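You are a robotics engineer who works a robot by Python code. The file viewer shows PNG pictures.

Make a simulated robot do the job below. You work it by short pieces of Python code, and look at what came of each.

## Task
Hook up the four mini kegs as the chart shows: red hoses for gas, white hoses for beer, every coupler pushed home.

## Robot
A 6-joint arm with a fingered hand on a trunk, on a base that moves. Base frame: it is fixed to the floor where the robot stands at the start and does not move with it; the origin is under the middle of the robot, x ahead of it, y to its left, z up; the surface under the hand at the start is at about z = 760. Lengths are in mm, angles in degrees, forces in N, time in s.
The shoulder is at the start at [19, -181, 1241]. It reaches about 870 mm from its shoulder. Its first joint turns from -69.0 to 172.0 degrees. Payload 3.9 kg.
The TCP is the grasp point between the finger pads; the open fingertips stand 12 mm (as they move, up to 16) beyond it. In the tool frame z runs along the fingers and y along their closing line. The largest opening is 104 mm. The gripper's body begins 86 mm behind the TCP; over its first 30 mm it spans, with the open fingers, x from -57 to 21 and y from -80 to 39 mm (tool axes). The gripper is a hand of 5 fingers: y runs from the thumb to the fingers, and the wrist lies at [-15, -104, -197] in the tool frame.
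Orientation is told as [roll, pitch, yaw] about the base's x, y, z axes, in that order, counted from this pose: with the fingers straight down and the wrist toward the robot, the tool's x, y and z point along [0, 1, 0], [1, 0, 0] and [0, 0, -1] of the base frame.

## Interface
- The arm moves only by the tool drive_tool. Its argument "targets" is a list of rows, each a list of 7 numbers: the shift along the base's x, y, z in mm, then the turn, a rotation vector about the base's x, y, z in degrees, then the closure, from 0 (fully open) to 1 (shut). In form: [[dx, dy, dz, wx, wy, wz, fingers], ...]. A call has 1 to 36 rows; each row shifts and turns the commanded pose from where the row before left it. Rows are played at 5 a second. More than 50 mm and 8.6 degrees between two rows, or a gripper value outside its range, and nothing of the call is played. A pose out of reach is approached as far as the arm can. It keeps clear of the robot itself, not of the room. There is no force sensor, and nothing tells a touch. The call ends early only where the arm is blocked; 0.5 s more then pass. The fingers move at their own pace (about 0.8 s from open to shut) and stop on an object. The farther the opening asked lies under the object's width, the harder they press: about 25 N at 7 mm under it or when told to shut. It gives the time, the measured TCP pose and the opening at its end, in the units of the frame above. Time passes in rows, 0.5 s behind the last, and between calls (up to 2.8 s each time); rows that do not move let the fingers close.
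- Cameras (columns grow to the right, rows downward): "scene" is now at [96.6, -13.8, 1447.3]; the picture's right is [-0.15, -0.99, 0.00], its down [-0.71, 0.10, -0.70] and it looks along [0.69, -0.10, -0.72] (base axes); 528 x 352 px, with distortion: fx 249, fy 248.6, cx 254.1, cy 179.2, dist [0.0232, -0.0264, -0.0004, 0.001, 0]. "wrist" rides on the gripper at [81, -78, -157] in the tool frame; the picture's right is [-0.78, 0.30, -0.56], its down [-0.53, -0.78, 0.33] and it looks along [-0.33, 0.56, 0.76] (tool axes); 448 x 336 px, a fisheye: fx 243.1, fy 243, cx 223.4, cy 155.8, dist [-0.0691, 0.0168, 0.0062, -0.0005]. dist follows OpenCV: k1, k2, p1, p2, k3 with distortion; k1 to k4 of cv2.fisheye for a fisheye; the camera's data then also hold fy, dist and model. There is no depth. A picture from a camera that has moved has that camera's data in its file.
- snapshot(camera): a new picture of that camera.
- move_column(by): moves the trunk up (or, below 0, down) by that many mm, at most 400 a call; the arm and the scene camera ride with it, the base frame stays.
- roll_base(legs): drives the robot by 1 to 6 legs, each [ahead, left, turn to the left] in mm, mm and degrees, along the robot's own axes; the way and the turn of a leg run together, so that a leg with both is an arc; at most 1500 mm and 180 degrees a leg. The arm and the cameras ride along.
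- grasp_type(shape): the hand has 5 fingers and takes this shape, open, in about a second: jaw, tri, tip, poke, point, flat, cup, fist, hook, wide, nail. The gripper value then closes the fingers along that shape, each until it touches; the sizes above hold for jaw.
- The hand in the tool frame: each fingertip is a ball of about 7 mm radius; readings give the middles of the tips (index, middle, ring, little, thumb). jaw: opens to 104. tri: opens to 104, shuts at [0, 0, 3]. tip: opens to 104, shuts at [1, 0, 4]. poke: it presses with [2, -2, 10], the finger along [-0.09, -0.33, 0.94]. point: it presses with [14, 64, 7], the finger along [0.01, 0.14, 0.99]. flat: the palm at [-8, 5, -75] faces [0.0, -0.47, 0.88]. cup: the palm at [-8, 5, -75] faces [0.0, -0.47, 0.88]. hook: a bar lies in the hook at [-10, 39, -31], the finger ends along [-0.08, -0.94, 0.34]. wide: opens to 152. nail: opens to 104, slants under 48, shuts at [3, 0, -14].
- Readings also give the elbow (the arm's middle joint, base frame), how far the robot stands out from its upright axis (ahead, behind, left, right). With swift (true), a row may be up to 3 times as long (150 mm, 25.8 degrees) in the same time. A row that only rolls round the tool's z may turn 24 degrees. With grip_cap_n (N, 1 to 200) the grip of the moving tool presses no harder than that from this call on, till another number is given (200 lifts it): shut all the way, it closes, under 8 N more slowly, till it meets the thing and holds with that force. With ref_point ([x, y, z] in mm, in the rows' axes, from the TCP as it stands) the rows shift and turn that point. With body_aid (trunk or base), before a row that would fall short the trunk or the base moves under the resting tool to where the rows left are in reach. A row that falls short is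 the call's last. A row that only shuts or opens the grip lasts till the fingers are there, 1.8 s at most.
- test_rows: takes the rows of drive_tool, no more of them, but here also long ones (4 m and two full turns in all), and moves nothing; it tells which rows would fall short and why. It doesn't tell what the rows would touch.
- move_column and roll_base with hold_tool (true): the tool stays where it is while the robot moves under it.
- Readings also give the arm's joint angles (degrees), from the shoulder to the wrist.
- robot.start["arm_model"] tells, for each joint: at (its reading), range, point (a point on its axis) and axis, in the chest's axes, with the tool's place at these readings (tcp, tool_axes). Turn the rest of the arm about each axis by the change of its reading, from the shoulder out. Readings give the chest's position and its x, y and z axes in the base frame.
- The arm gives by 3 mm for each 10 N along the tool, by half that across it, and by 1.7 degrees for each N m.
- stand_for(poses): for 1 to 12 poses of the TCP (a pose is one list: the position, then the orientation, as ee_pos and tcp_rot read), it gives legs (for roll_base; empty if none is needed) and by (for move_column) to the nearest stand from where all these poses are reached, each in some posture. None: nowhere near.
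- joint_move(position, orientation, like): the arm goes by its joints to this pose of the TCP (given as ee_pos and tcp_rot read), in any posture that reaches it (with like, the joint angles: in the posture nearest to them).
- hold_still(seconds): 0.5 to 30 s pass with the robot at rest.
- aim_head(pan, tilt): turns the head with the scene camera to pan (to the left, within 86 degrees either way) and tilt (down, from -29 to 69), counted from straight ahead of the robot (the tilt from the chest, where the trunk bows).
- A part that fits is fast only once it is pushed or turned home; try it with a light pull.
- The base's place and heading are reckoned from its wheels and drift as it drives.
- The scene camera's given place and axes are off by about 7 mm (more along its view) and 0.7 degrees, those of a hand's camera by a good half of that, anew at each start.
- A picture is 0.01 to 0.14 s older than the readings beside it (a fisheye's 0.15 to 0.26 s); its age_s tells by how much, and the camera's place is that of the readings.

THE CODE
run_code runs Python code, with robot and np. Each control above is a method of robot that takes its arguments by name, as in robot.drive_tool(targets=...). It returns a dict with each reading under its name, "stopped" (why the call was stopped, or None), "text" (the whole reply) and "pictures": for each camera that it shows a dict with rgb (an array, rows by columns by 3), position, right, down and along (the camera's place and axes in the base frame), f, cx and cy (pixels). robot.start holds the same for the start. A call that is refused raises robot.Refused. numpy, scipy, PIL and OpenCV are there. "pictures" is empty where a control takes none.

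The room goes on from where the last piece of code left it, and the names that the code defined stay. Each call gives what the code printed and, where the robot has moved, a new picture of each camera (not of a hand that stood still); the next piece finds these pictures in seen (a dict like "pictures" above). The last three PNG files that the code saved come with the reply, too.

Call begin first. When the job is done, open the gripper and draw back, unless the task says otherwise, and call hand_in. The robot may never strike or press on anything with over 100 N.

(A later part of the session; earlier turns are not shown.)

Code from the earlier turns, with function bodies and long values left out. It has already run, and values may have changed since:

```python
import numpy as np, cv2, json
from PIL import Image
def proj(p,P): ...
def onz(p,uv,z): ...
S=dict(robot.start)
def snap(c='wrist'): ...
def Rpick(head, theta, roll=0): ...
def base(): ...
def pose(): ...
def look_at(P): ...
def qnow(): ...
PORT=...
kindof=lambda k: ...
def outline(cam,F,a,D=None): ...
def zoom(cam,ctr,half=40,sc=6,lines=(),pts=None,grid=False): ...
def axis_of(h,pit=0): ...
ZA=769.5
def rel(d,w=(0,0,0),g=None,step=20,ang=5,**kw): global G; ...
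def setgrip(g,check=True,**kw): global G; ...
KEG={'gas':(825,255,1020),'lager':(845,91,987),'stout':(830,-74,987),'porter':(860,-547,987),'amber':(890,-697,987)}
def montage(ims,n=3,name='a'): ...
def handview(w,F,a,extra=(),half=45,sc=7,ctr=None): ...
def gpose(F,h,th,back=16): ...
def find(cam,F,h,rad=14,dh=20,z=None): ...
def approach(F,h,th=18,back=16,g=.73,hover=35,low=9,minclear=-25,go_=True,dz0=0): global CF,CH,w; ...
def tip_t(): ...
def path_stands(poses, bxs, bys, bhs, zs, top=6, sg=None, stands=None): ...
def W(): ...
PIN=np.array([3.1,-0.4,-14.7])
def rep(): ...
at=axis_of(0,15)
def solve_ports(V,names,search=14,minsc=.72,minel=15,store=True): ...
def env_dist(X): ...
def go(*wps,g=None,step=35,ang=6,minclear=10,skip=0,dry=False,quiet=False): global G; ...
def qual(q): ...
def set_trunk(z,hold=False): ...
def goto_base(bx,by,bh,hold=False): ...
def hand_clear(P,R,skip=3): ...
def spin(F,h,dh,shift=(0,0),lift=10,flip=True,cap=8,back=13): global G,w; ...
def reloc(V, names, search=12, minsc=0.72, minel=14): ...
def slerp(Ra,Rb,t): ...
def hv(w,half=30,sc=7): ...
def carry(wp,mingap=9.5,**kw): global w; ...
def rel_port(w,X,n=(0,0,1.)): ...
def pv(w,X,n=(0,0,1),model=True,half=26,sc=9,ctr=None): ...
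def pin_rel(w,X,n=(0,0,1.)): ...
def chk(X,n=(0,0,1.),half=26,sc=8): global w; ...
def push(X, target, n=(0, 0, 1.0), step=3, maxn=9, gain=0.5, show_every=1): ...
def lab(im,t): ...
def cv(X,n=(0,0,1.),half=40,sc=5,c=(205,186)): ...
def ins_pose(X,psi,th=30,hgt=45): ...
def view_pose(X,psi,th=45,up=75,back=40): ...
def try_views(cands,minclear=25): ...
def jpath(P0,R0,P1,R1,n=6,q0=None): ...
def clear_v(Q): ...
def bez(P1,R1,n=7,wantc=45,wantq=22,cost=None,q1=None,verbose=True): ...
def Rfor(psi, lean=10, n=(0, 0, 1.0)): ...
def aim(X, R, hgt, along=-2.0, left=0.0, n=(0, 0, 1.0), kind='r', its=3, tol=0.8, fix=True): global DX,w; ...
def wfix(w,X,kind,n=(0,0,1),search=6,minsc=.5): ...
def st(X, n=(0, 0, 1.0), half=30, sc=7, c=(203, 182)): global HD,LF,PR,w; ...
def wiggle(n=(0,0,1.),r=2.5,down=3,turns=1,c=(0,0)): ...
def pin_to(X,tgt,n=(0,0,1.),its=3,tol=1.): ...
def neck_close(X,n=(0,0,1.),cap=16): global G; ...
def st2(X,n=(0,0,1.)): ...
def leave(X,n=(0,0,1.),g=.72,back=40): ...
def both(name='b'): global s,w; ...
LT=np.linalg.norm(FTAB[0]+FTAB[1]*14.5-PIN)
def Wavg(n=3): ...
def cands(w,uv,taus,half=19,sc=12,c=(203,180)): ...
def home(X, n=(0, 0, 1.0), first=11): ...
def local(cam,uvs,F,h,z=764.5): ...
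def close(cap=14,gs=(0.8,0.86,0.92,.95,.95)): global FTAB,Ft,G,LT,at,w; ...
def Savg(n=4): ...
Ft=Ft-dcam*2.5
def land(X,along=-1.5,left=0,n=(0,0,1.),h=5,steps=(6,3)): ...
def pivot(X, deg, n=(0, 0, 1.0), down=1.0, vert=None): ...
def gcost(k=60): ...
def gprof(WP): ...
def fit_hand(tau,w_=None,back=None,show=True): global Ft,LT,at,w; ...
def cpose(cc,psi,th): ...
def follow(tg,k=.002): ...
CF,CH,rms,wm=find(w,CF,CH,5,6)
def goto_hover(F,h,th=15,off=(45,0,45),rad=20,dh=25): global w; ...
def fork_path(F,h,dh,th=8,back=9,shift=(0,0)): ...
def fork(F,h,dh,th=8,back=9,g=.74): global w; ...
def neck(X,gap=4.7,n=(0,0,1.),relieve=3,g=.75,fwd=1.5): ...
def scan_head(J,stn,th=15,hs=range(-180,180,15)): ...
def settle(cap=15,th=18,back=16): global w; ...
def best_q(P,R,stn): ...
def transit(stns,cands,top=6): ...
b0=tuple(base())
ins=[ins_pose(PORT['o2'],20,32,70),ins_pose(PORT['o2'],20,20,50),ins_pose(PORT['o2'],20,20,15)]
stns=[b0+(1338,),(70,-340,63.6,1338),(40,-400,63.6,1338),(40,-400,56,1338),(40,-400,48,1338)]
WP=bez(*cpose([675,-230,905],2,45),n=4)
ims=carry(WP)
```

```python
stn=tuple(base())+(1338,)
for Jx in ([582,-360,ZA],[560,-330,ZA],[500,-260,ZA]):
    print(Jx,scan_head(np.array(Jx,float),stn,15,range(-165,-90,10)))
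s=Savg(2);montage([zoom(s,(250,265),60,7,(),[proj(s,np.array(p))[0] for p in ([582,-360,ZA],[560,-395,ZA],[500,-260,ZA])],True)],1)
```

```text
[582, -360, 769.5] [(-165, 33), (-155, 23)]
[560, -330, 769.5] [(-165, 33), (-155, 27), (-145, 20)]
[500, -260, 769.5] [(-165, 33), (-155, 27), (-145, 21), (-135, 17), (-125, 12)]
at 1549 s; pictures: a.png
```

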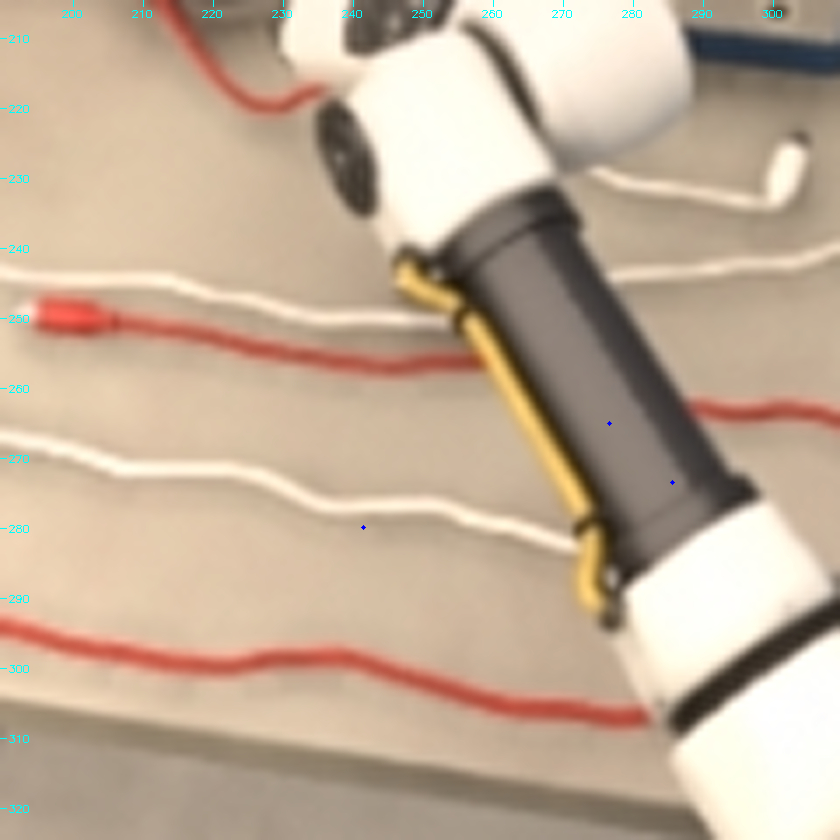

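```python
Fd=np.array([463,-305,ZA]);Pd,Rd=gpose(Fd,-137,18,16)
WP=bez(Pd+[0,0,25],Rd,n=5);go(*WP,step=18,ang=4,skip=3)
w=W();im0=zoom(w,(215,190),75,3)
rel(Pd-w['P']+[0,0,2.5],step=7);setgrip(.74);rel(-axis_of(-137)*30+[0,0,45],step=12)
w=W();F,h,rms,wm=find(w,Fd,-137,25,35);print(F,h,rms,wm)
montage([im0,zoom(w,proj(w,F)[0]+[15,8],45,5,outline(w,F,axis_of(h)))],2)
```

```text
bez clear 24.0 qual 18.0
   [ 660. -237.  866.] x [-0.83 -0.15 -0.54] z [ 0.55 -0.01 -0.83] [16, 11, 0, 84, 22, -58, -67] 106.0 [39.]
   [ 628. -235.  849.] x [-0.89 -0.27 -0.37] z [ 0.38 -0.01 -0.92] [19, 12, 0, 82, 30, -69, -71] 91.0 [40.]
   [ 592. -238.  836.] x [-0.9  -0.4  -0.17] z [ 0.2  -0.03 -0.98] [22, 12, 0, 77, 38, -80, -74] 78.0 [40.]
   [ 544. -255.  814.] x [-0.84 -0.53  0.05] z [ 0.   -0.09 -1.  ] [24, 12, 0, 70, 44, -91, -78] 58.0 [29.]
   [ 473. -295.  779.] x [-0.7  -0.65  0.31] z [-0.23 -0.21 -0.95] [24, 11, 0, 61, 47, -102, -84] 24.0 [18.]
go 21 {'ok': True, 'margin': 13, 'clear': (29, 'table', 5), 'dq': 3, 'q': [24, 11, 0, 61, 47, -102, -84]}
[ 468.7669383  -309.30870486  769.5       ] -123.67062339078463 0.3119650692656889 1.0
at 1560 s; pictures: scene, wrist, a.png
```

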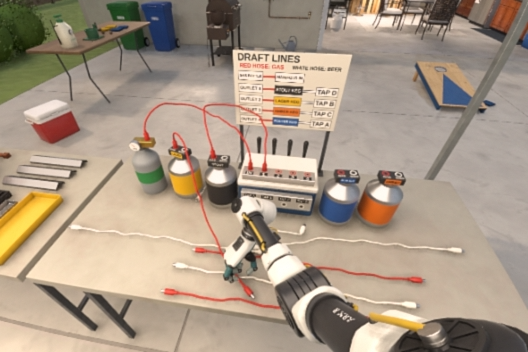

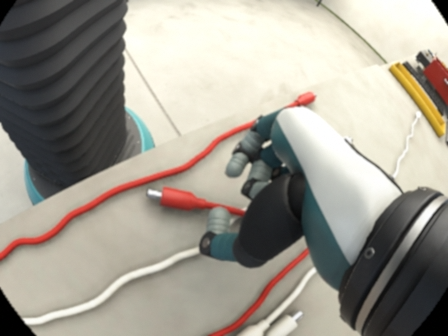

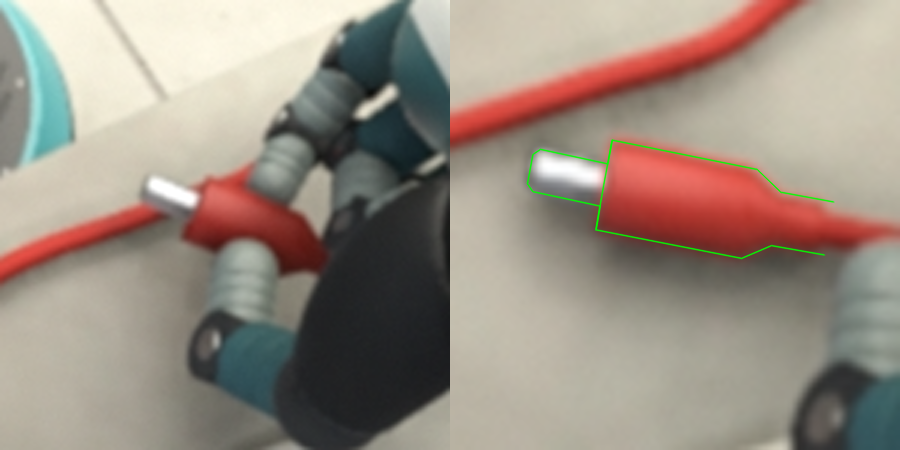

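```python
import inspect, time
print(PORT)
print(pose(), base())
```

```text
{'gas': array([ 833.67485955,  212.47697127, 1018.77058122]), 'lagerG': array([854.86690196, 109.35744274, 986.879994  ]), 'lagerB': array([847.82664375,  67.94690269, 987.07302435]), 'stoutG': array([833.47325732, -55.8617579 , 987.3957123 ]), 'stoutB': array([838.07093182, -97.69927635, 987.48936933]), 'IN': array([ 848.88411854, -202.33129457,  946.56743183]), 'o1': array([ 853.50250547, -256.3226775 ,  947.14833593]), 'o2': array([ 858.64176219, -310.002996  ,  947.39989967]), 'o3': array([ 863.66972048, -363.64780116,  947.73592243]), 'o4': array([ 868.96307838, -417.3016555 ,  947.81569451]), 'tapA': array([ 789.25451526, -223.9207651 ,  833.29378529]), 'tapB': array([ 796.06408938, -290.78078471,  833.29378529]), 'tapC': array([ 802.02324019, -358.61531236,  833.29378529]), 'tapD': array([ 808.32924837, -424.46909143,  833.29378529])}
(array([ 497.1, -275.1,  801.8]), array([[-6.94765576e-01, -6.81998360e-01, -2.28427299e-01],
       [-6.47879381e-01,  7.31353702e-01, -2.13011902e-01],
       [ 3.12334919e-01,  1.38777878e-17, -9.49972052e-01]])) [  45.6 -421.4   45.4]
at 1560 s; pictures: none, as the robot has not moved
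```

```python
look_at((750,-250,880));s=Savg(3);w=W()
Image.fromarray(cv2.resize(s['rgb'],None,fx=3,fy=3,interpolation=cv2.INTER_CUBIC)).save('a.png')
Image.fromarray(cv2.resize(w['rgb'],None,fx=2,fy=2,interpolation=cv2.INTER_CUBIC)).save('b.png')
print(qnow().round(),qual(qnow()))
```

```text
[  30.   11.    0.   56.   46. -103.  -84.] [16.6]
at 1562 s; pictures: scene, wrist, a.png, b.png
```

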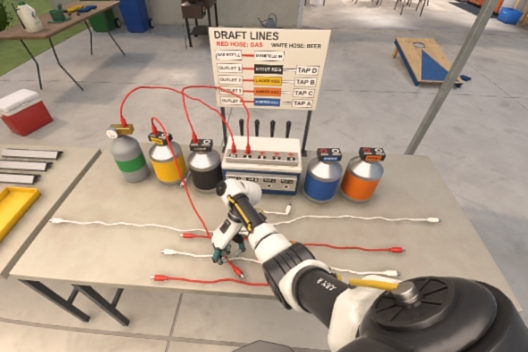

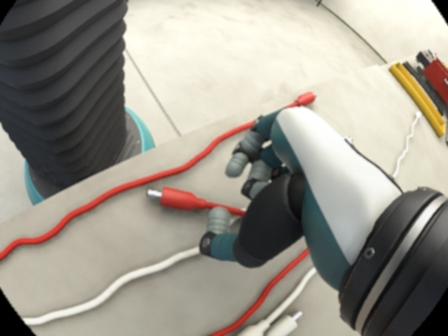

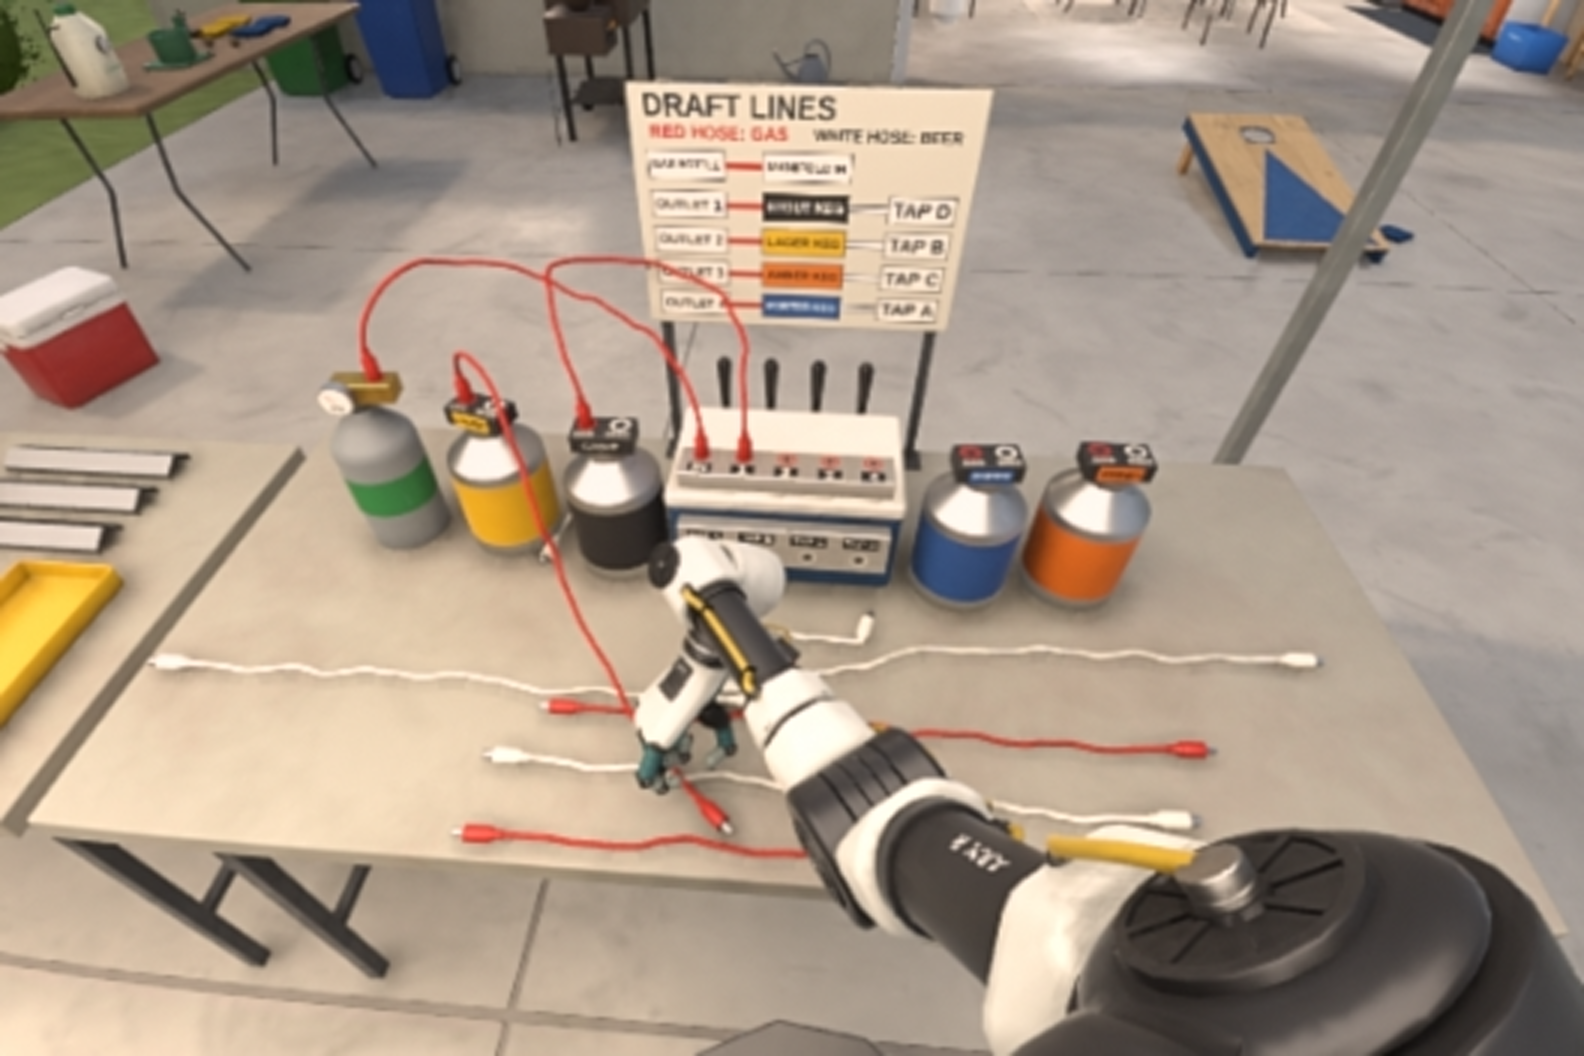

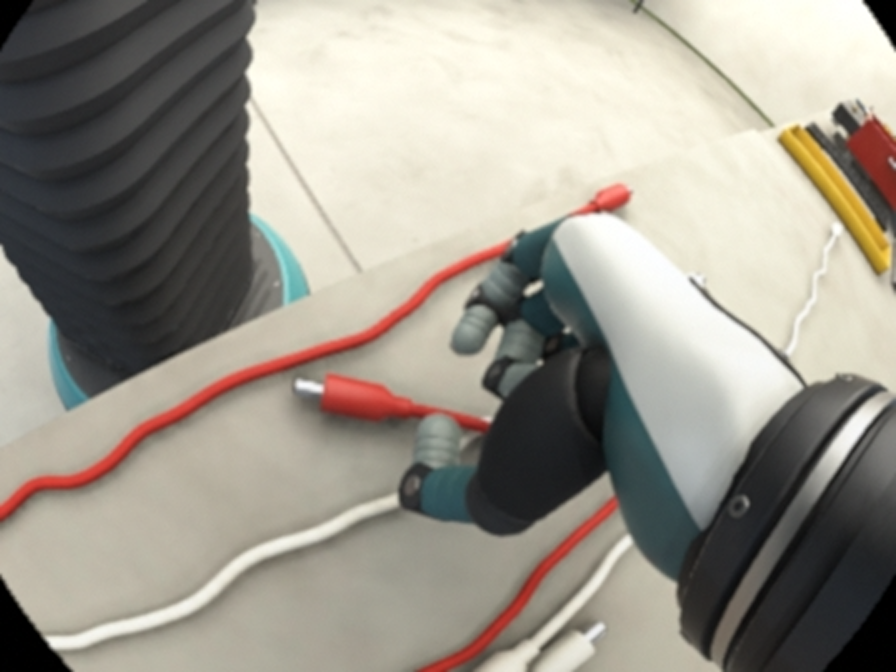

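```python
rel([0,0,50],step=25)
p0=view_pose(PORT['o3'],15,45,80,50)
WP=bez(*p0,n=6,wantc=60)
```

```text
bez clear 60.0 qual 9.0
   [ 577. -265.  839.] x [-0.89 -0.46 -0.05] z [ 0.02  0.06 -1.  ] [21, 20, 0, 75, 56, -85, -77] 83.0 [35.]
   [ 646. -278.  866.] x [-0.9  -0.34 -0.27] z [ 0.23  0.16 -0.96] [19, 26, 0, 78, 60, -72, -79] 109.0 [48.]
   [ 696. -299.  905.] x [-0.87 -0.3  -0.4 ] z [ 0.36  0.19 -0.91] [20, 32, 0, 80, 63, -68, -81] 88.0 [50.]
   [ 736. -321.  945.] x [-0.82 -0.29 -0.49] z [ 0.45  0.2  -0.87] [21, 37, 0, 80, 66, -66, -84] 63.0 [45.]
   [ 777. -346.  983.] x [-0.77 -0.27 -0.58] z [ 0.55  0.19 -0.81] [23, 42, 0, 79, 68, -63, -87] 62.0 [41.]
   [ 827. -373. 1020.] x [-0.68 -0.18 -0.71] z [ 0.68  0.18 -0.71] [23, 47, 0, 77, 69, -54, -90] 73.0 [37.]
at 1563 s; pictures: scene, wrist
```

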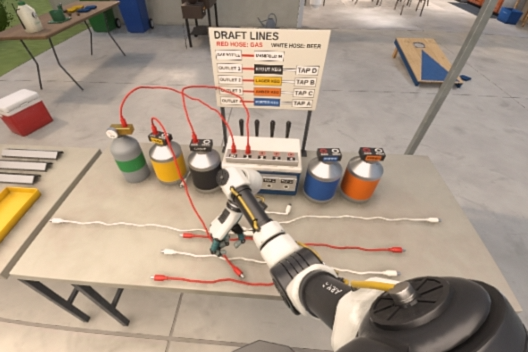

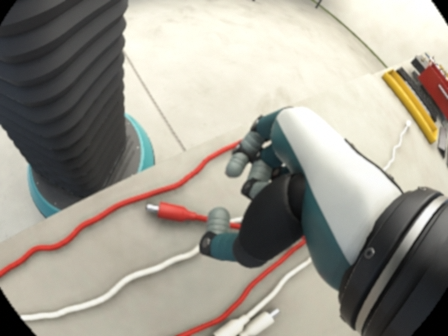

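```python
go(*WP,quiet=True);V=[W()]
V+=try_views([view_pose(PORT['o4'],30,45,80,40),view_pose(PORT['o4'],-5,45,90,40),view_pose(PORT['o3'],5,32,70,55)])
x=reloc(V,['o2','o3','o4'],search=14)
x=reloc(V,['o2','o3','o4'],search=5)
montage([v['rgb'] for v in V],2)
print({k:PORT[k].round(1) for k in ['o2','o3','o4']})
```

```text
reloc [ 8.15  2.15 -0.12  0.18] n 10 rms 0.18 ['o2', 'o3', 'o4']
reloc [ 0.02  0.02 -0.02  0.04] n 10 rms 0.18 ['o2', 'o3', 'o4']
{'o2': array([ 866.6, -307.9,  947.3]), 'o3': array([ 871.8, -361.5,  947.6]), 'o4': array([ 877.3, -415.1,  947.7])}
at 1574 s; pictures: scene, wrist, a.png
```

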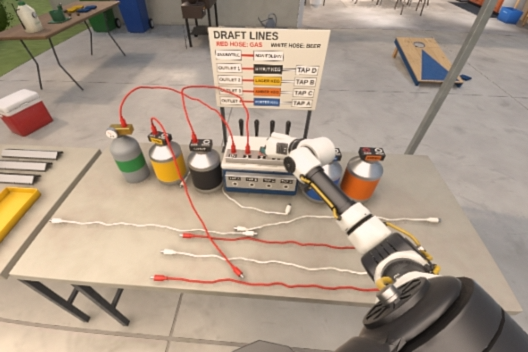

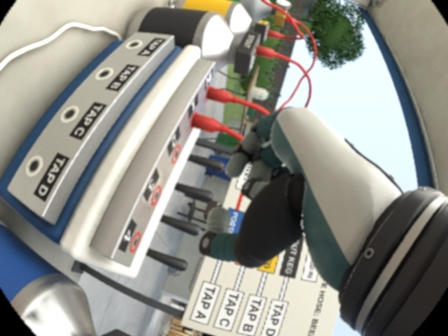

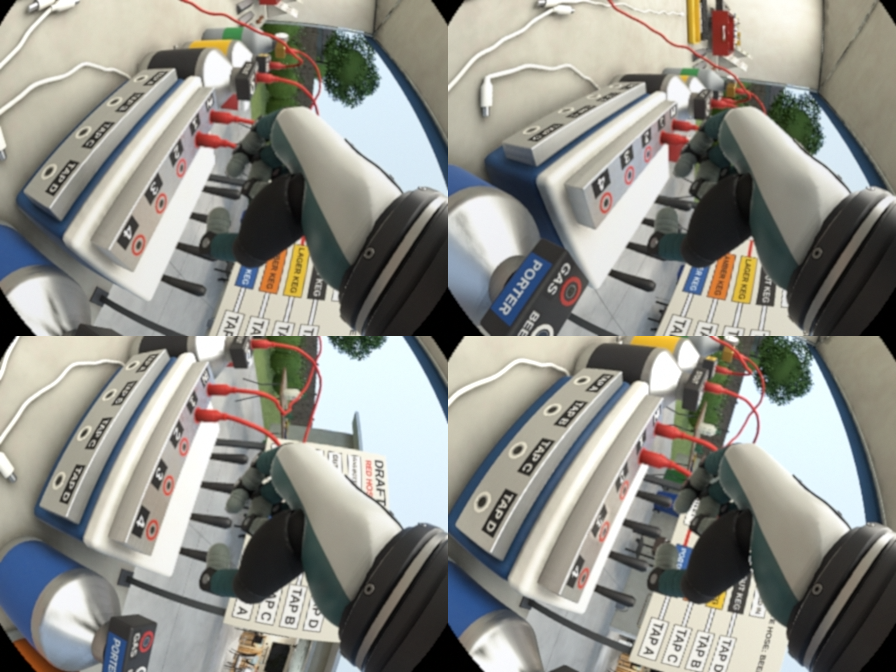

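```python
PORT['porterG']=np.array([866.6,-533,987.]);PORT['porterB']=np.array([872.6,-574,987.]);PORT['amberG']=np.array([897.6,-683,987.]);PORT['amberB']=np.array([902.6,-724,987.])
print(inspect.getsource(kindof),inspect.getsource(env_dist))
V2=try_views([view_pose(PORT['o4'],10,45,110,50),view_pose(PORT['porterG'],10,45,75,40),view_pose(PORT['porterB'],-15,50,80,30),view_pose(PORT['porterB'],25,50,80,30),view_pose(PORT['amberG'],5,45,75,40),view_pose(PORT['amberG'],-20,45,80,40),view_pose(PORT['amberB'],15,50,80,40)])
pts=solve_ports(V+V2,['o3','o4','porterG','porterB','amberG','amberB'],store=False)
montage([v['rgb'] for v in V2],4)
```

```text
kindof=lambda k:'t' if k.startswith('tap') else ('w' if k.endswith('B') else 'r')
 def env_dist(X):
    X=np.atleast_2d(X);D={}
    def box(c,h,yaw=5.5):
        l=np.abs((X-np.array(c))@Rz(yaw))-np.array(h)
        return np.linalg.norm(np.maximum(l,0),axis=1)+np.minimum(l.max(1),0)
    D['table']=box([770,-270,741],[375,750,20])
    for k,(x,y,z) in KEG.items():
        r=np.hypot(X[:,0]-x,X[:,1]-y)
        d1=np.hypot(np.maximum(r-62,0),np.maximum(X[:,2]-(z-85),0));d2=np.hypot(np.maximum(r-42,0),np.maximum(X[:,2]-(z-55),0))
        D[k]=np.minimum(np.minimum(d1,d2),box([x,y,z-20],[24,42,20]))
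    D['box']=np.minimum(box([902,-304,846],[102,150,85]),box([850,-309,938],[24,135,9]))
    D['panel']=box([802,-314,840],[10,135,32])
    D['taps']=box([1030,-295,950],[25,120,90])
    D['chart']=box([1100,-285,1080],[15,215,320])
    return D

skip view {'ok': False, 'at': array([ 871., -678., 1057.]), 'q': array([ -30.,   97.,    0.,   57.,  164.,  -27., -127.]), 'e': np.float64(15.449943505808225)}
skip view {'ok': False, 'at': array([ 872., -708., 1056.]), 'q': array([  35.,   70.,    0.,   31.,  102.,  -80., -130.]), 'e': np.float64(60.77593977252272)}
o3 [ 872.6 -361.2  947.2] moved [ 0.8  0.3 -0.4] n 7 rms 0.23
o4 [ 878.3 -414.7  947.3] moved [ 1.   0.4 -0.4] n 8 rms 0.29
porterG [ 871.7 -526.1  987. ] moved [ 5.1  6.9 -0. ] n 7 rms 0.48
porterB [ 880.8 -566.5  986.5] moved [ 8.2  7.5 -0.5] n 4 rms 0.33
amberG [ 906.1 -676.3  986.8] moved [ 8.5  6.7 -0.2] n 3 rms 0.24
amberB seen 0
at 1584 s; pictures: scene, wrist, a.png
```

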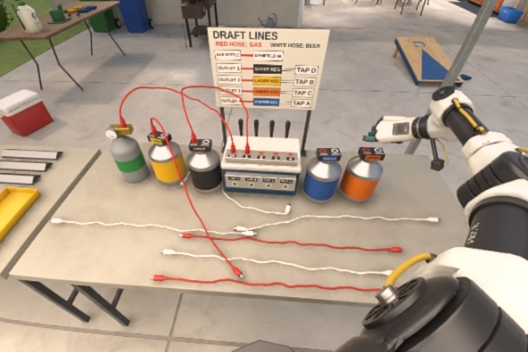

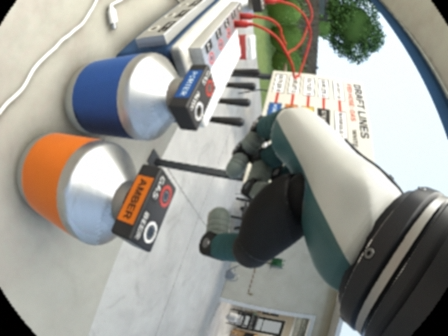

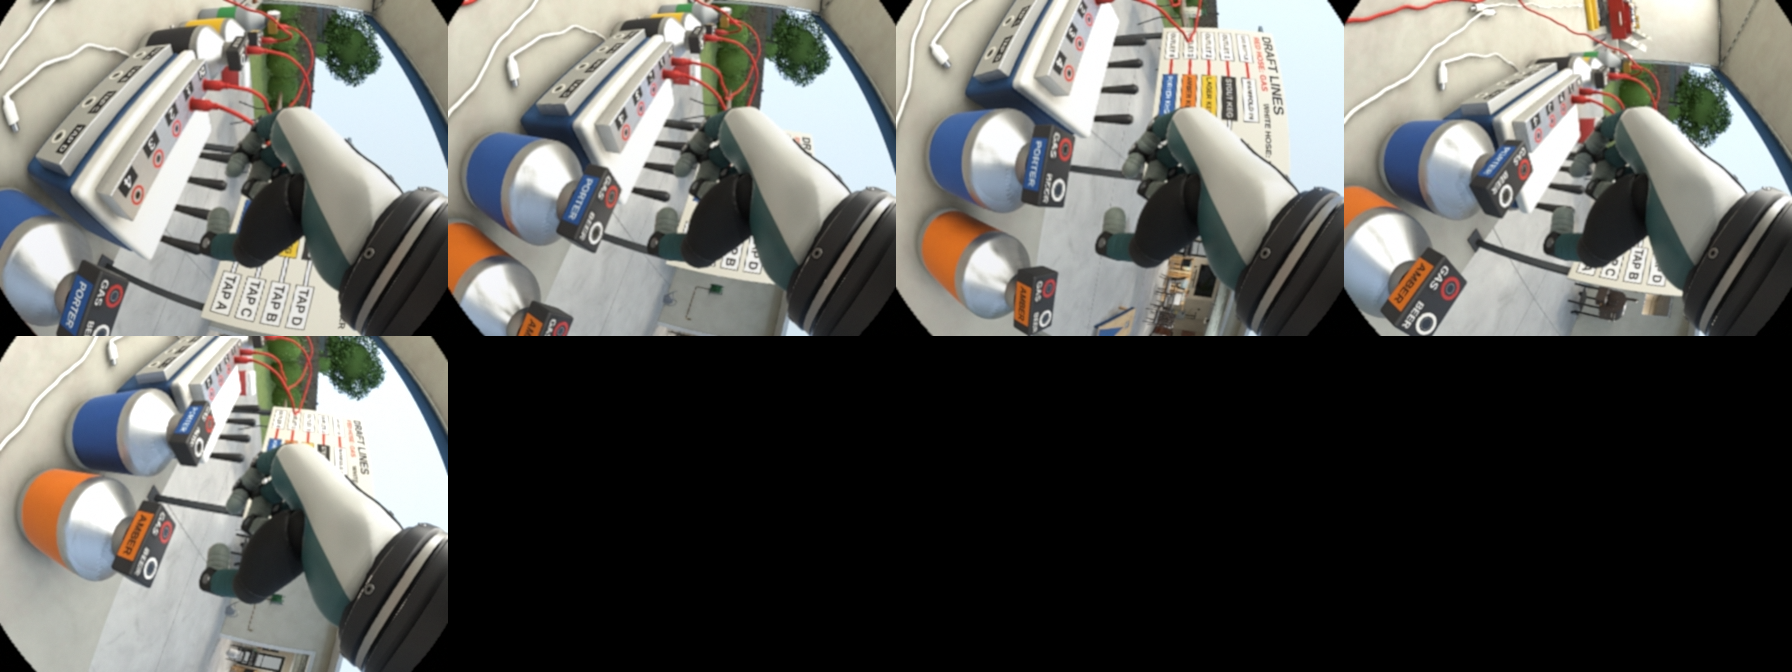

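```python
for k in ['porterG','porterB','amberG']: PORT[k]=pts[k]
PORT['amberB']=onz(V2[-1],[(150,232)],987.)[0];print(PORT['amberB'])
pts=solve_ports(V+V2,['amberB'],search=8,store=True)
print(KEG)
WP=bez(*view_pose(PORT['o4'],10,40,70,90),n=5,wantc=60,verbose=False);go(*WP,quiet=True)
tapc=(PORT['tapB']+PORT['tapC'])/2
V3=[W()]
V3+=try_views([cpose(tapc+[-70,-30,130],5,35),cpose(tapc+[-70,0,95],0,35),cpose(tapc+[-70,50,95],-5,35),cpose(tapc+[-70,90,95],-15,35)])
pts=solve_ports(V+V2+V3,['tapA','tapB','tapC','tapD'],search=14,store=False)
montage([v['rgb'] for v in V3],3)
```

```text
[ 910.21484903 -718.62047527  987.        ]
amberB [ 910.5 -718.4  987. ] moved [ 0.3  0.2 -0. ] n 2 rms 0.0
{'gas': (825, 255, 1020), 'lager': (845, 91, 987), 'stout': (830, -74, 987), 'porter': (860, -547, 987), 'amber': (890, -697, 987)}
bez clear 57.0 qual 10.0
tapA [ 788.6 -215.   842.1] moved [-8.2  7.   9. ] n 8 rms 0.31
tapB [ 795.3 -280.9  842.2] moved [-8.6  7.9  9.1] n 9 rms 0.29
tapC [ 802.1 -346.9  842.3] moved [-8.1  9.8  9.2] n 10 rms 0.33
tapD [ 808.8 -412.6  842.7] moved [-7.9  9.9  9.6] n 11 rms 0.32
at 1595 s; pictures: scene, wrist, a.png
```

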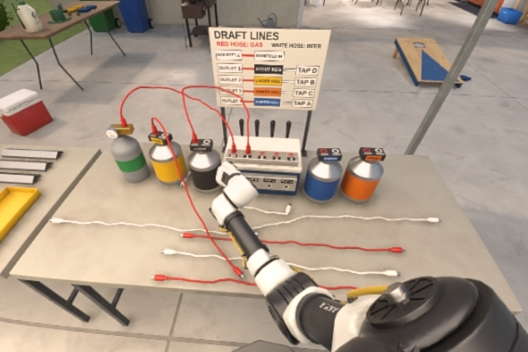

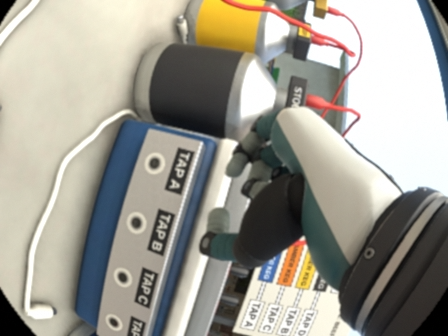

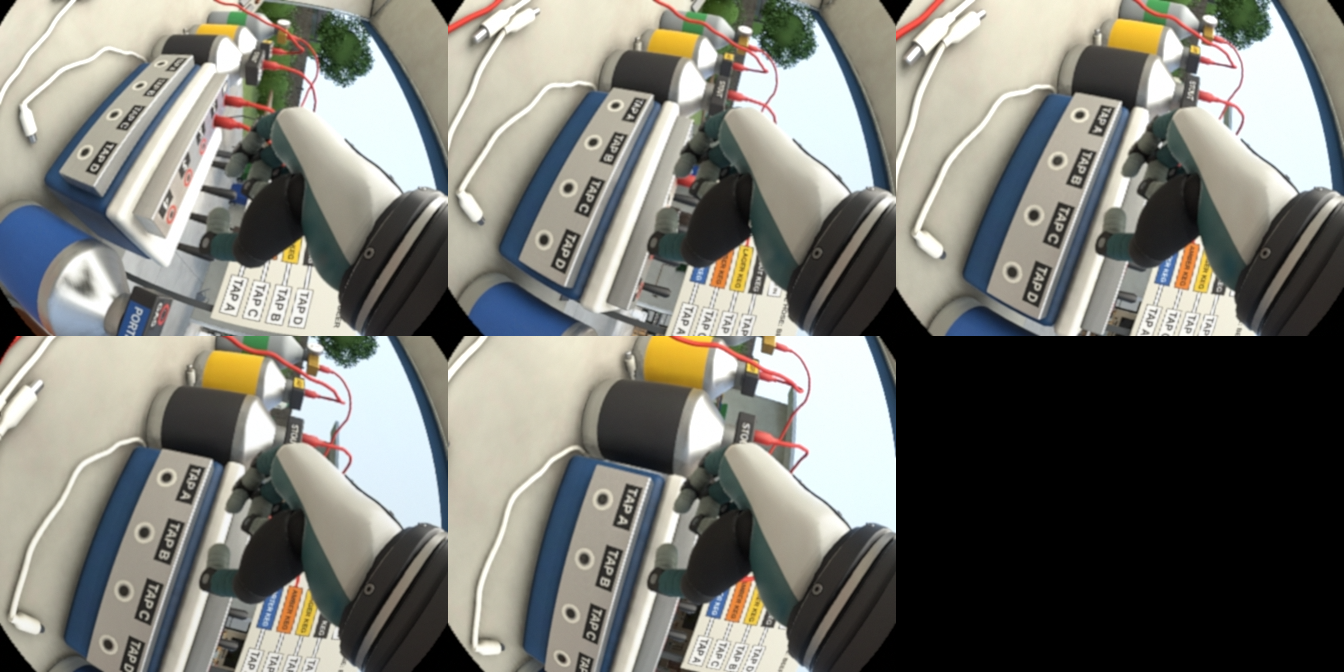

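```python
PORT.update(pts);VT=V3
rel([-40,0,0])
R=Rpick(-130,18);WP=bez(F-R@np.array([40,0,45.]),R,n=6,wantc=60);go(*WP,step=35,ang=7,quiet=True)
w=W();F,h,rms,wm=find(w,F,h,15,15);print(F,h,rms,wm)
montage([zoom(w,proj(w,F)[0],70,5,outline(w,F,axis_of(h)))],1)
print(scan_head(F-axis_of(h)*38,tuple(base())+(S['chest position'][2],),20,range(-150,-110,3)))
```

```text
bez clear 45.0 qual 17.0
   [ 692. -232.  891.] x [-0.72  0.05 -0.7 ] z [ 0.67 -0.25 -0.7 ] [19, 3, 0, 76, -13, -48, -46] 87.0 [31.]
   [ 674. -219.  869.] x [-0.84 -0.08 -0.53] z [ 0.53 -0.25 -0.81] [25, 4, 0, 72, 0, -60, -56] 90.0 [32.]
   [ 652. -209.  857.] x [-0.91 -0.23 -0.34] z [ 0.39 -0.22 -0.9 ] [30, 5, 0, 67, 12, -71, -65] 94.0 [33.]
   [ 620. -211.  845.] x [-0.91 -0.4  -0.13] z [ 0.22 -0.2  -0.95] [35, 7, 0, 60, 24, -82, -74] 85.0 [35.]
   [ 573. -229.  828.] x [-0.81 -0.58  0.09] z [ 0.03 -0.2  -0.98] [37, 8, 0, 52, 33, -92, -83] 70.0 [28.]
   [ 502. -269.  800.] x [-0.61 -0.73  0.31] z [-0.2  -0.24 -0.95] [37, 9, 0, 43, 41, -103, -94] 45.0 [17.]
[ 469.4161773  -308.49629929  769.5       ] -123.12063032224549 0.3554735316289137 1.0
[(-150, 21), (-147, 19), (-144, 18), (-141, 16), (-138, 15), (-135, 14), (-132, 13), (-129, 12), (-126, 9)]
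at 1600 s; pictures: scene, wrist, a.png
```

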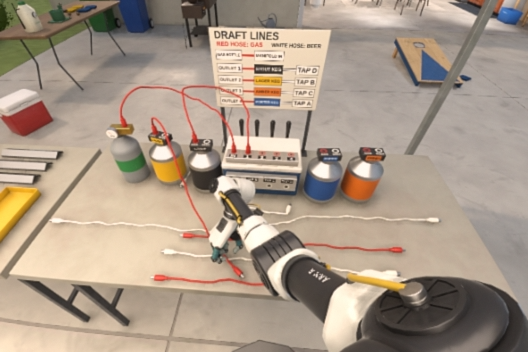

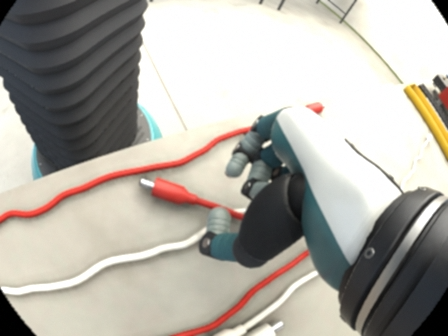

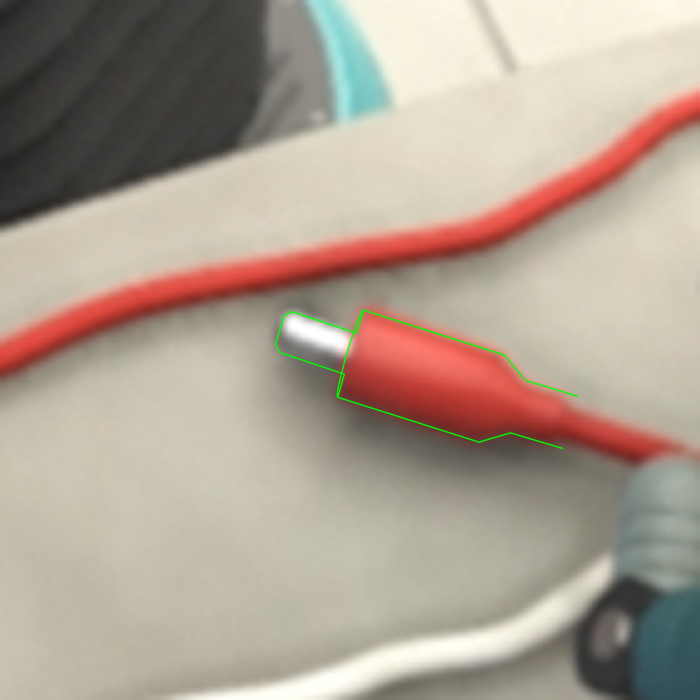

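```python
print(robot.start['arm_model'] if 0 else [ (j['range']) for j in robot.start['arm_model']['joints']] if 'joints' in robot.start['arm_model'] else robot.start['arm_model'].keys())
b=tuple(base())
for z in (1240,1290,1338):
  for th in (12,15,18,21):
    Pg,Rg=gpose(F,h,th,16);r=best_q(Pg,Rg,b+(z,));print(z,th,round(r[0]),None if r[1] is None else r[1].round())
for db in [(0,0,5),(0,0,10),(30,0,0),(0,40,0),(0,-40,0),(-40,0,0)]:
    Pg,Rg=gpose(F,h,20,16);r=best_q(Pg,Rg,tuple(base()+db)+(1338,));print(db,round(r[0]),None if r[1] is None else r[1].round())
```

```text
dict_keys(['at', 'range', 'point', 'axis', 'slides', 'tcp', 'tool_axes'])
1240 12 -99 None
1240 15 -99 None
1240 18 -99 None
1240 21 -99 None
1290 12 11 [  24.    9.    0.   68.   43. -109.  -94.]
1290 15 9 [  26.    8.    0.   64.   42. -111.  -94.]
1290 18 9 [  29.    8.    0.   60.   41. -111.  -93.]
1290 21 8 [  31.    7.    0.   55.   39. -112.  -93.]
1338 12 20 [  28.    8.    0.   50.   39. -100. -103.]
1338 15 20 [  32.    7.    0.   44.   38. -100. -103.]
1338 18 15 [  36.    7.    0.   35.   36.  -99. -104.]
1338 21 -99 None
(0, 0, 5) 18 [  31.   11.    0.   43.   41. -102.  -99.]
(0, 0, 10) 17 [  24.   16.    0.   52.   48. -103.  -95.]
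(30, 0, 0) 17 [  29.    5.    0.   47.   36. -103.  -98.]
(0, 40, 0) 16 [  30.   10.    0.   45.   39. -104. -102.]
(0, -40, 0) -99 None
(-40, 0, 0) -99 None
at 1600 s; pictures: none, as the robot has not moved
```

```python
ims,ok=approach(F,h,17,16,g=.75,hover=30);print(ok,qnow().round())
if ok: ims.append(close(17))
montage(ims,4)
```

```text
go 2 {'ok': True, 'margin': 8, 'clear': (29, 'table', 2), 'dq': 4, 'q': [29, 8, 0, 54, 40, -107, -97]}
  fit [ 467.4 -309.   769.5] -123.8 0.25 0.77 [ 474.9 -295.2  784.2]
  fit [ 468.2 -309.   769.5] -122.3 0.23 0.62 [ 475.7 -297.3  763.9]
  down [ 469.5 -309.7  769.5] -122.8 0.42 rest [ 0.  -1.3 -0.8] [-0.5 -0.3 -0.7]
True [  32.    8.    0.   42.   38. -101. -103.]
  closed [17.  -7.3 -8.8] [ 0.948 -0.145  0.283] 0.45 L 30.8 [[3.5, 14.0, -15.8], [1.6, -12.0, -15.9]] 14.2
at 1608 s; pictures: scene, wrist, a.png
```

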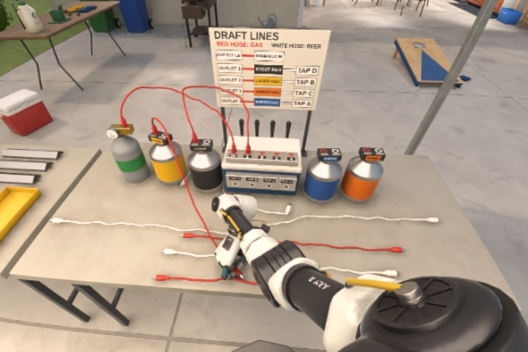

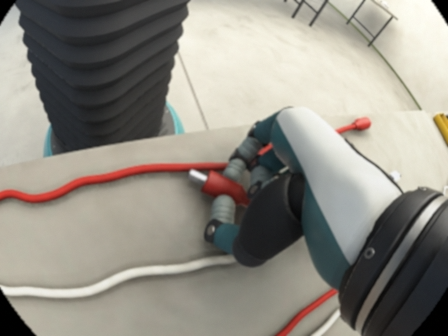

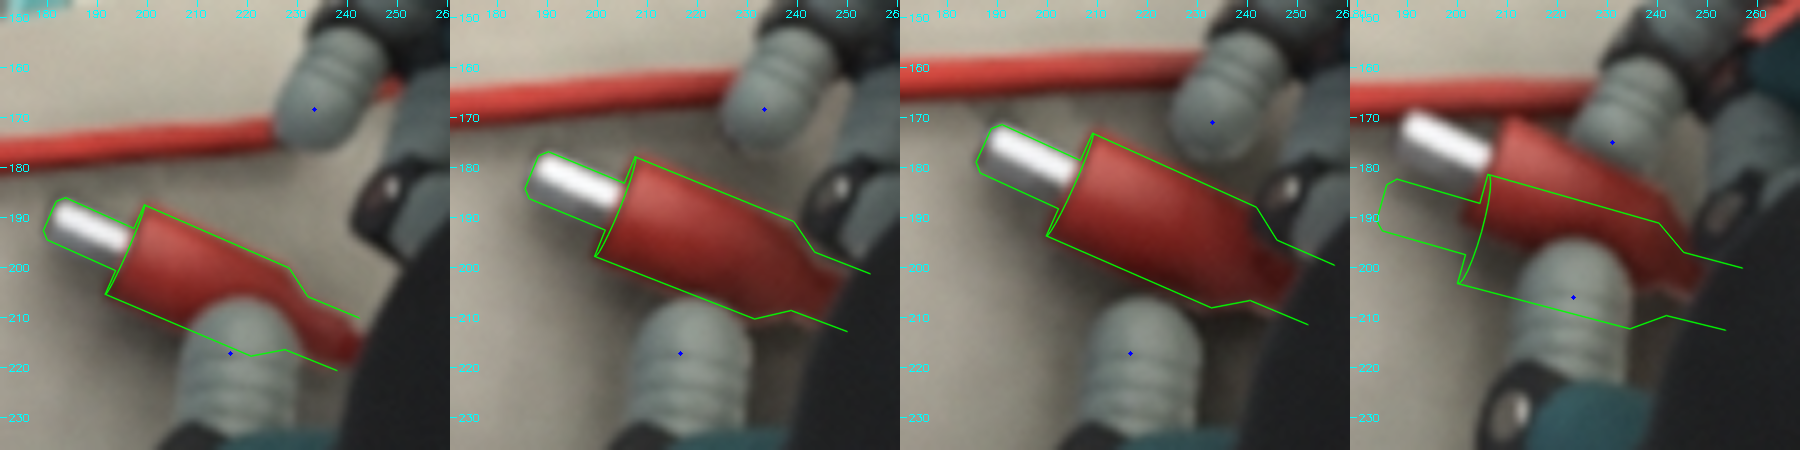

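```python
def refit():
    global w,Ft,at,FTAB,LT,CF,CH
    w=W();F_,h_,rms,wm=find(w,CF,CH,8,12);CF,CH=F_,h_
    Ft=w['R'].T@(F_-w['P']);at=w['R'].T@axis_of(h_);FTAB=(Ft.copy(),at.copy());LT=np.linalg.norm(tip_t()-PIN)
    print('  refit',Ft.round(1),at.round(3),round(rms,2),'L',round(LT,1),S['finger_gap'])
    return handview(w,F_,axis_of(h_),sc=5)
im=refit();montage([im],1)
```

```text
refit [18.5  2.1 -8.2] [0.958 0.008 0.288] 0.32 L 31.3 14.2
at 1609 s; pictures: scene, wrist, a.png
```

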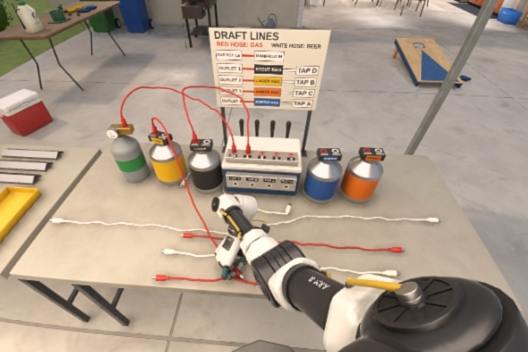

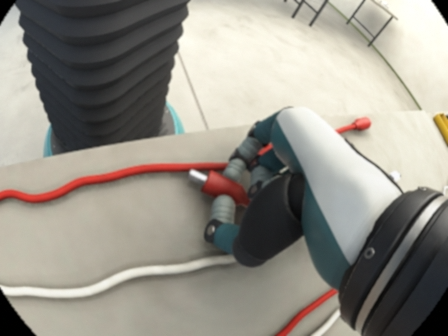

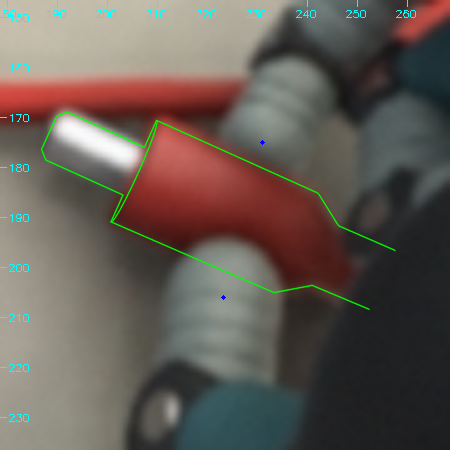

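```python
Xp=PORT['o2'].copy()
P,R=pose();rel([3,3,20],step=8)
go((P+[25,15,75],Rpick(-130,8)),step=14,ang=4,quiet=True,minclear=-20);w=W();ims=[hv(w)];print(S['finger_gap'],qnow().round())
for cd in [((720,-290,1150),20,8),((740,-290,1130),20,8),((760,-300,1100),20,8),((800,-310,1080),20,0),((820,-310,1050),20,-8),((866,-308,990),20,25),((866,-308,990),20,10)]:
    r=best_q(*cpose(*cd),tuple(base())+(S['chest position'][2],));print(cd,round(r[0]),None if r[1] is None else r[1].round())
WP=bez(*cpose((730,-290,1140),20,8),n=8,cost=gcost(10))
montage(ims,1)
```

```text
12.9 [  23.   12.    0.   74.   48. -107.  -87.]
((720, -290, 1150), 20, 8) 29 [  6.  40.   0. 112.  38. -29. -79.]
((740, -290, 1130), 20, 8) 27 [  8.  39.   0. 106.  44. -27. -87.]
((760, -300, 1100), 20, 8) 23 [  8.  40.   0. 100.  54. -23. -97.]
((800, -310, 1080), 20, 0) 17 [  13.   42.    0.   88.   91.  -17. -138.]
((820, -310, 1050), 20, -8) 10 [ 20.  41.   0.  67. 138. -27. 167.]
((866, -308, 990), 20, 25) 28 [  39.   34.    0.   48.   82.  -42. -136.]
((866, -308, 990), 20, 10) 10 [  36.   35.    0.   45.  108.  -36. -167.]
bez clear 44.0 qual 13.0
   [ 540. -271.  802.] x [-0.72 -0.67 -0.17] z [ 0.18  0.05 -0.98] [15, 14, 0, 80, 46, -87, -92] 46.0 [33.]
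   [ 585. -270.  810.] x [-0.7  -0.57 -0.43] z [ 0.42  0.16 -0.89] [10, 16, 0, 86, 44, -71, -95] 51.0 [44.]
   [ 625. -271.  845.] x [-0.61 -0.48 -0.64] z [ 0.62  0.22 -0.76] [6, 19, 0, 92, 42, -58, -96] 82.0 [47.]
   [ 659. -271.  896.] x [-0.49 -0.39 -0.78] z [ 0.75  0.26 -0.6 ] [4, 22, 0, 97, 41, -49, -96] 128.0 [49.]
   [ 685. -272.  955.] x [-0.37 -0.3  -0.88] z [ 0.84  0.29 -0.46] [3, 26, 0, 102, 40, -41, -95] 114.0 [41.]
   [ 707. -273. 1017.] x [-0.27 -0.22 -0.94] z [ 0.89  0.31 -0.33] [3, 30, 0, 106, 40, -36, -91] 125.0 [36.]
   [ 726. -277. 1079.] x [-0.19 -0.13 -0.97] z [ 0.92  0.33 -0.22] [4, 35, 0, 108, 40, -31, -87] 162.0 [31.]
   [ 744. -285. 1141.] x [-0.13 -0.05 -0.99] z [ 0.93  0.34 -0.14] [5, 42, 0, 110, 40, -26, -81] 204.0 [26.]
at 1612 s; pictures: scene, wrist, a.png
```

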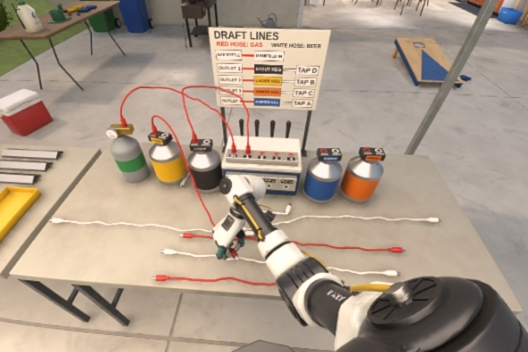

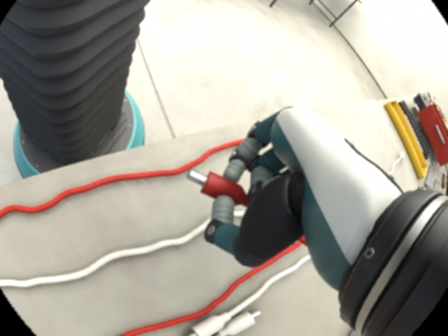

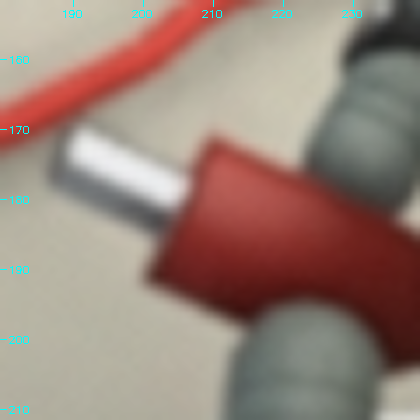

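```python
P0=pose()[0];P1,R1=cpose((730,-290,1140),20,10)
fo=follow(np.array([P0,[540,-310,950],[620,-310,1070],P1]),k=.004);gc=gcost(10)
WP=bez(P1,R1,n=8,cost=lambda p,r:fo(p,r)+gc(p,r))
```

```text
bez clear 65.0 qual 13.0
   [ 501. -277.  826.] x [-0.66 -0.7  -0.26] z [ 0.22  0.15 -0.97] [6, 15, 0, 96, 49, -87, -91] 69.0 [33.]
   [ 516. -291.  864.] x [-0.58 -0.61 -0.54] z [ 0.47  0.29 -0.83] [-6, 20, 0, 112, 47, -71, -93] 104.0 [37.]
   [ 536. -303.  919.] x [-0.44 -0.53 -0.72] z [ 0.66  0.36 -0.66] [-13, 26, 0, 122, 43, -58, -92] 153.0 [27.]
   [ 561. -306.  975.] x [-0.29 -0.47 -0.83] z [ 0.77  0.4  -0.5 ] [-17, 33, 0, 127, 39, -48, -91] 202.0 [22.]
   [ 594. -304. 1025.] x [-0.17 -0.41 -0.89] z [ 0.84  0.42 -0.35] [-16, 39, 0, 128, 35, -41, -88] 225.0 [21.]
   [ 637. -300. 1069.] x [-0.09 -0.35 -0.93] z [ 0.88  0.41 -0.24] [-11, 43, 0, 125, 34, -35, -85] 213.0 [24.]
   [ 690. -295. 1108.] x [-0.09 -0.24 -0.97] z [ 0.91  0.37 -0.17] [-4, 44, 0, 118, 35, -31, -82] 206.0 [31.]
   [ 744. -284. 1141.] x [-0.16 -0.06 -0.98] z [ 0.93  0.34 -0.17] [6, 42, 0, 110, 41, -29, -79] 204.0 [29.]
at 1612 s; pictures: none, as the robot has not moved
```

```python
look_at((760,-150,1020))
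ims=[];sc=[]
for i in range(0,8,2):
    ims+=carry(WP[i:i+2]);sc.append(snap('scene')['rgb'])
    if S['finger_gap']<9.5: break
montage(ims,4);montage(sc,2,'b')
```

```text
[ 500. -277.  826.] 12.9 [[2.4, 13.4, -13.2], [2.0, -12.4, -16.2]]
[ 516. -289.  865.] 12.9 [[2.4, 13.4, -13.2], [2.0, -12.4, -16.2]]
[ 536. -304.  918.] 12.9 [[2.4, 13.4, -13.2], [2.0, -12.4, -16.2]]
[ 562. -306.  977.] 12.9 [[2.4, 13.4, -13.2], [2.0, -12.4, -16.2]]
[ 594. -305. 1025.] 12.9 [[2.4, 13.4, -13.2], [2.0, -12.4, -16.2]]
[ 637. -298. 1070.] 12.0 [[2.0, 13.0, -14.0], [1.6, -12.9, -16.2]]
[ 690. -296. 1107.] 11.6 [[2.0, 13.0, -14.0], [1.6, -12.9, -16.2]]
[ 745. -283. 1141.] 11.0 [[6.6, 14.1, -12.9], [2.6, -13.4, -14.2]]
at 1636 s; pictures: scene, wrist, a.png, b.png
```

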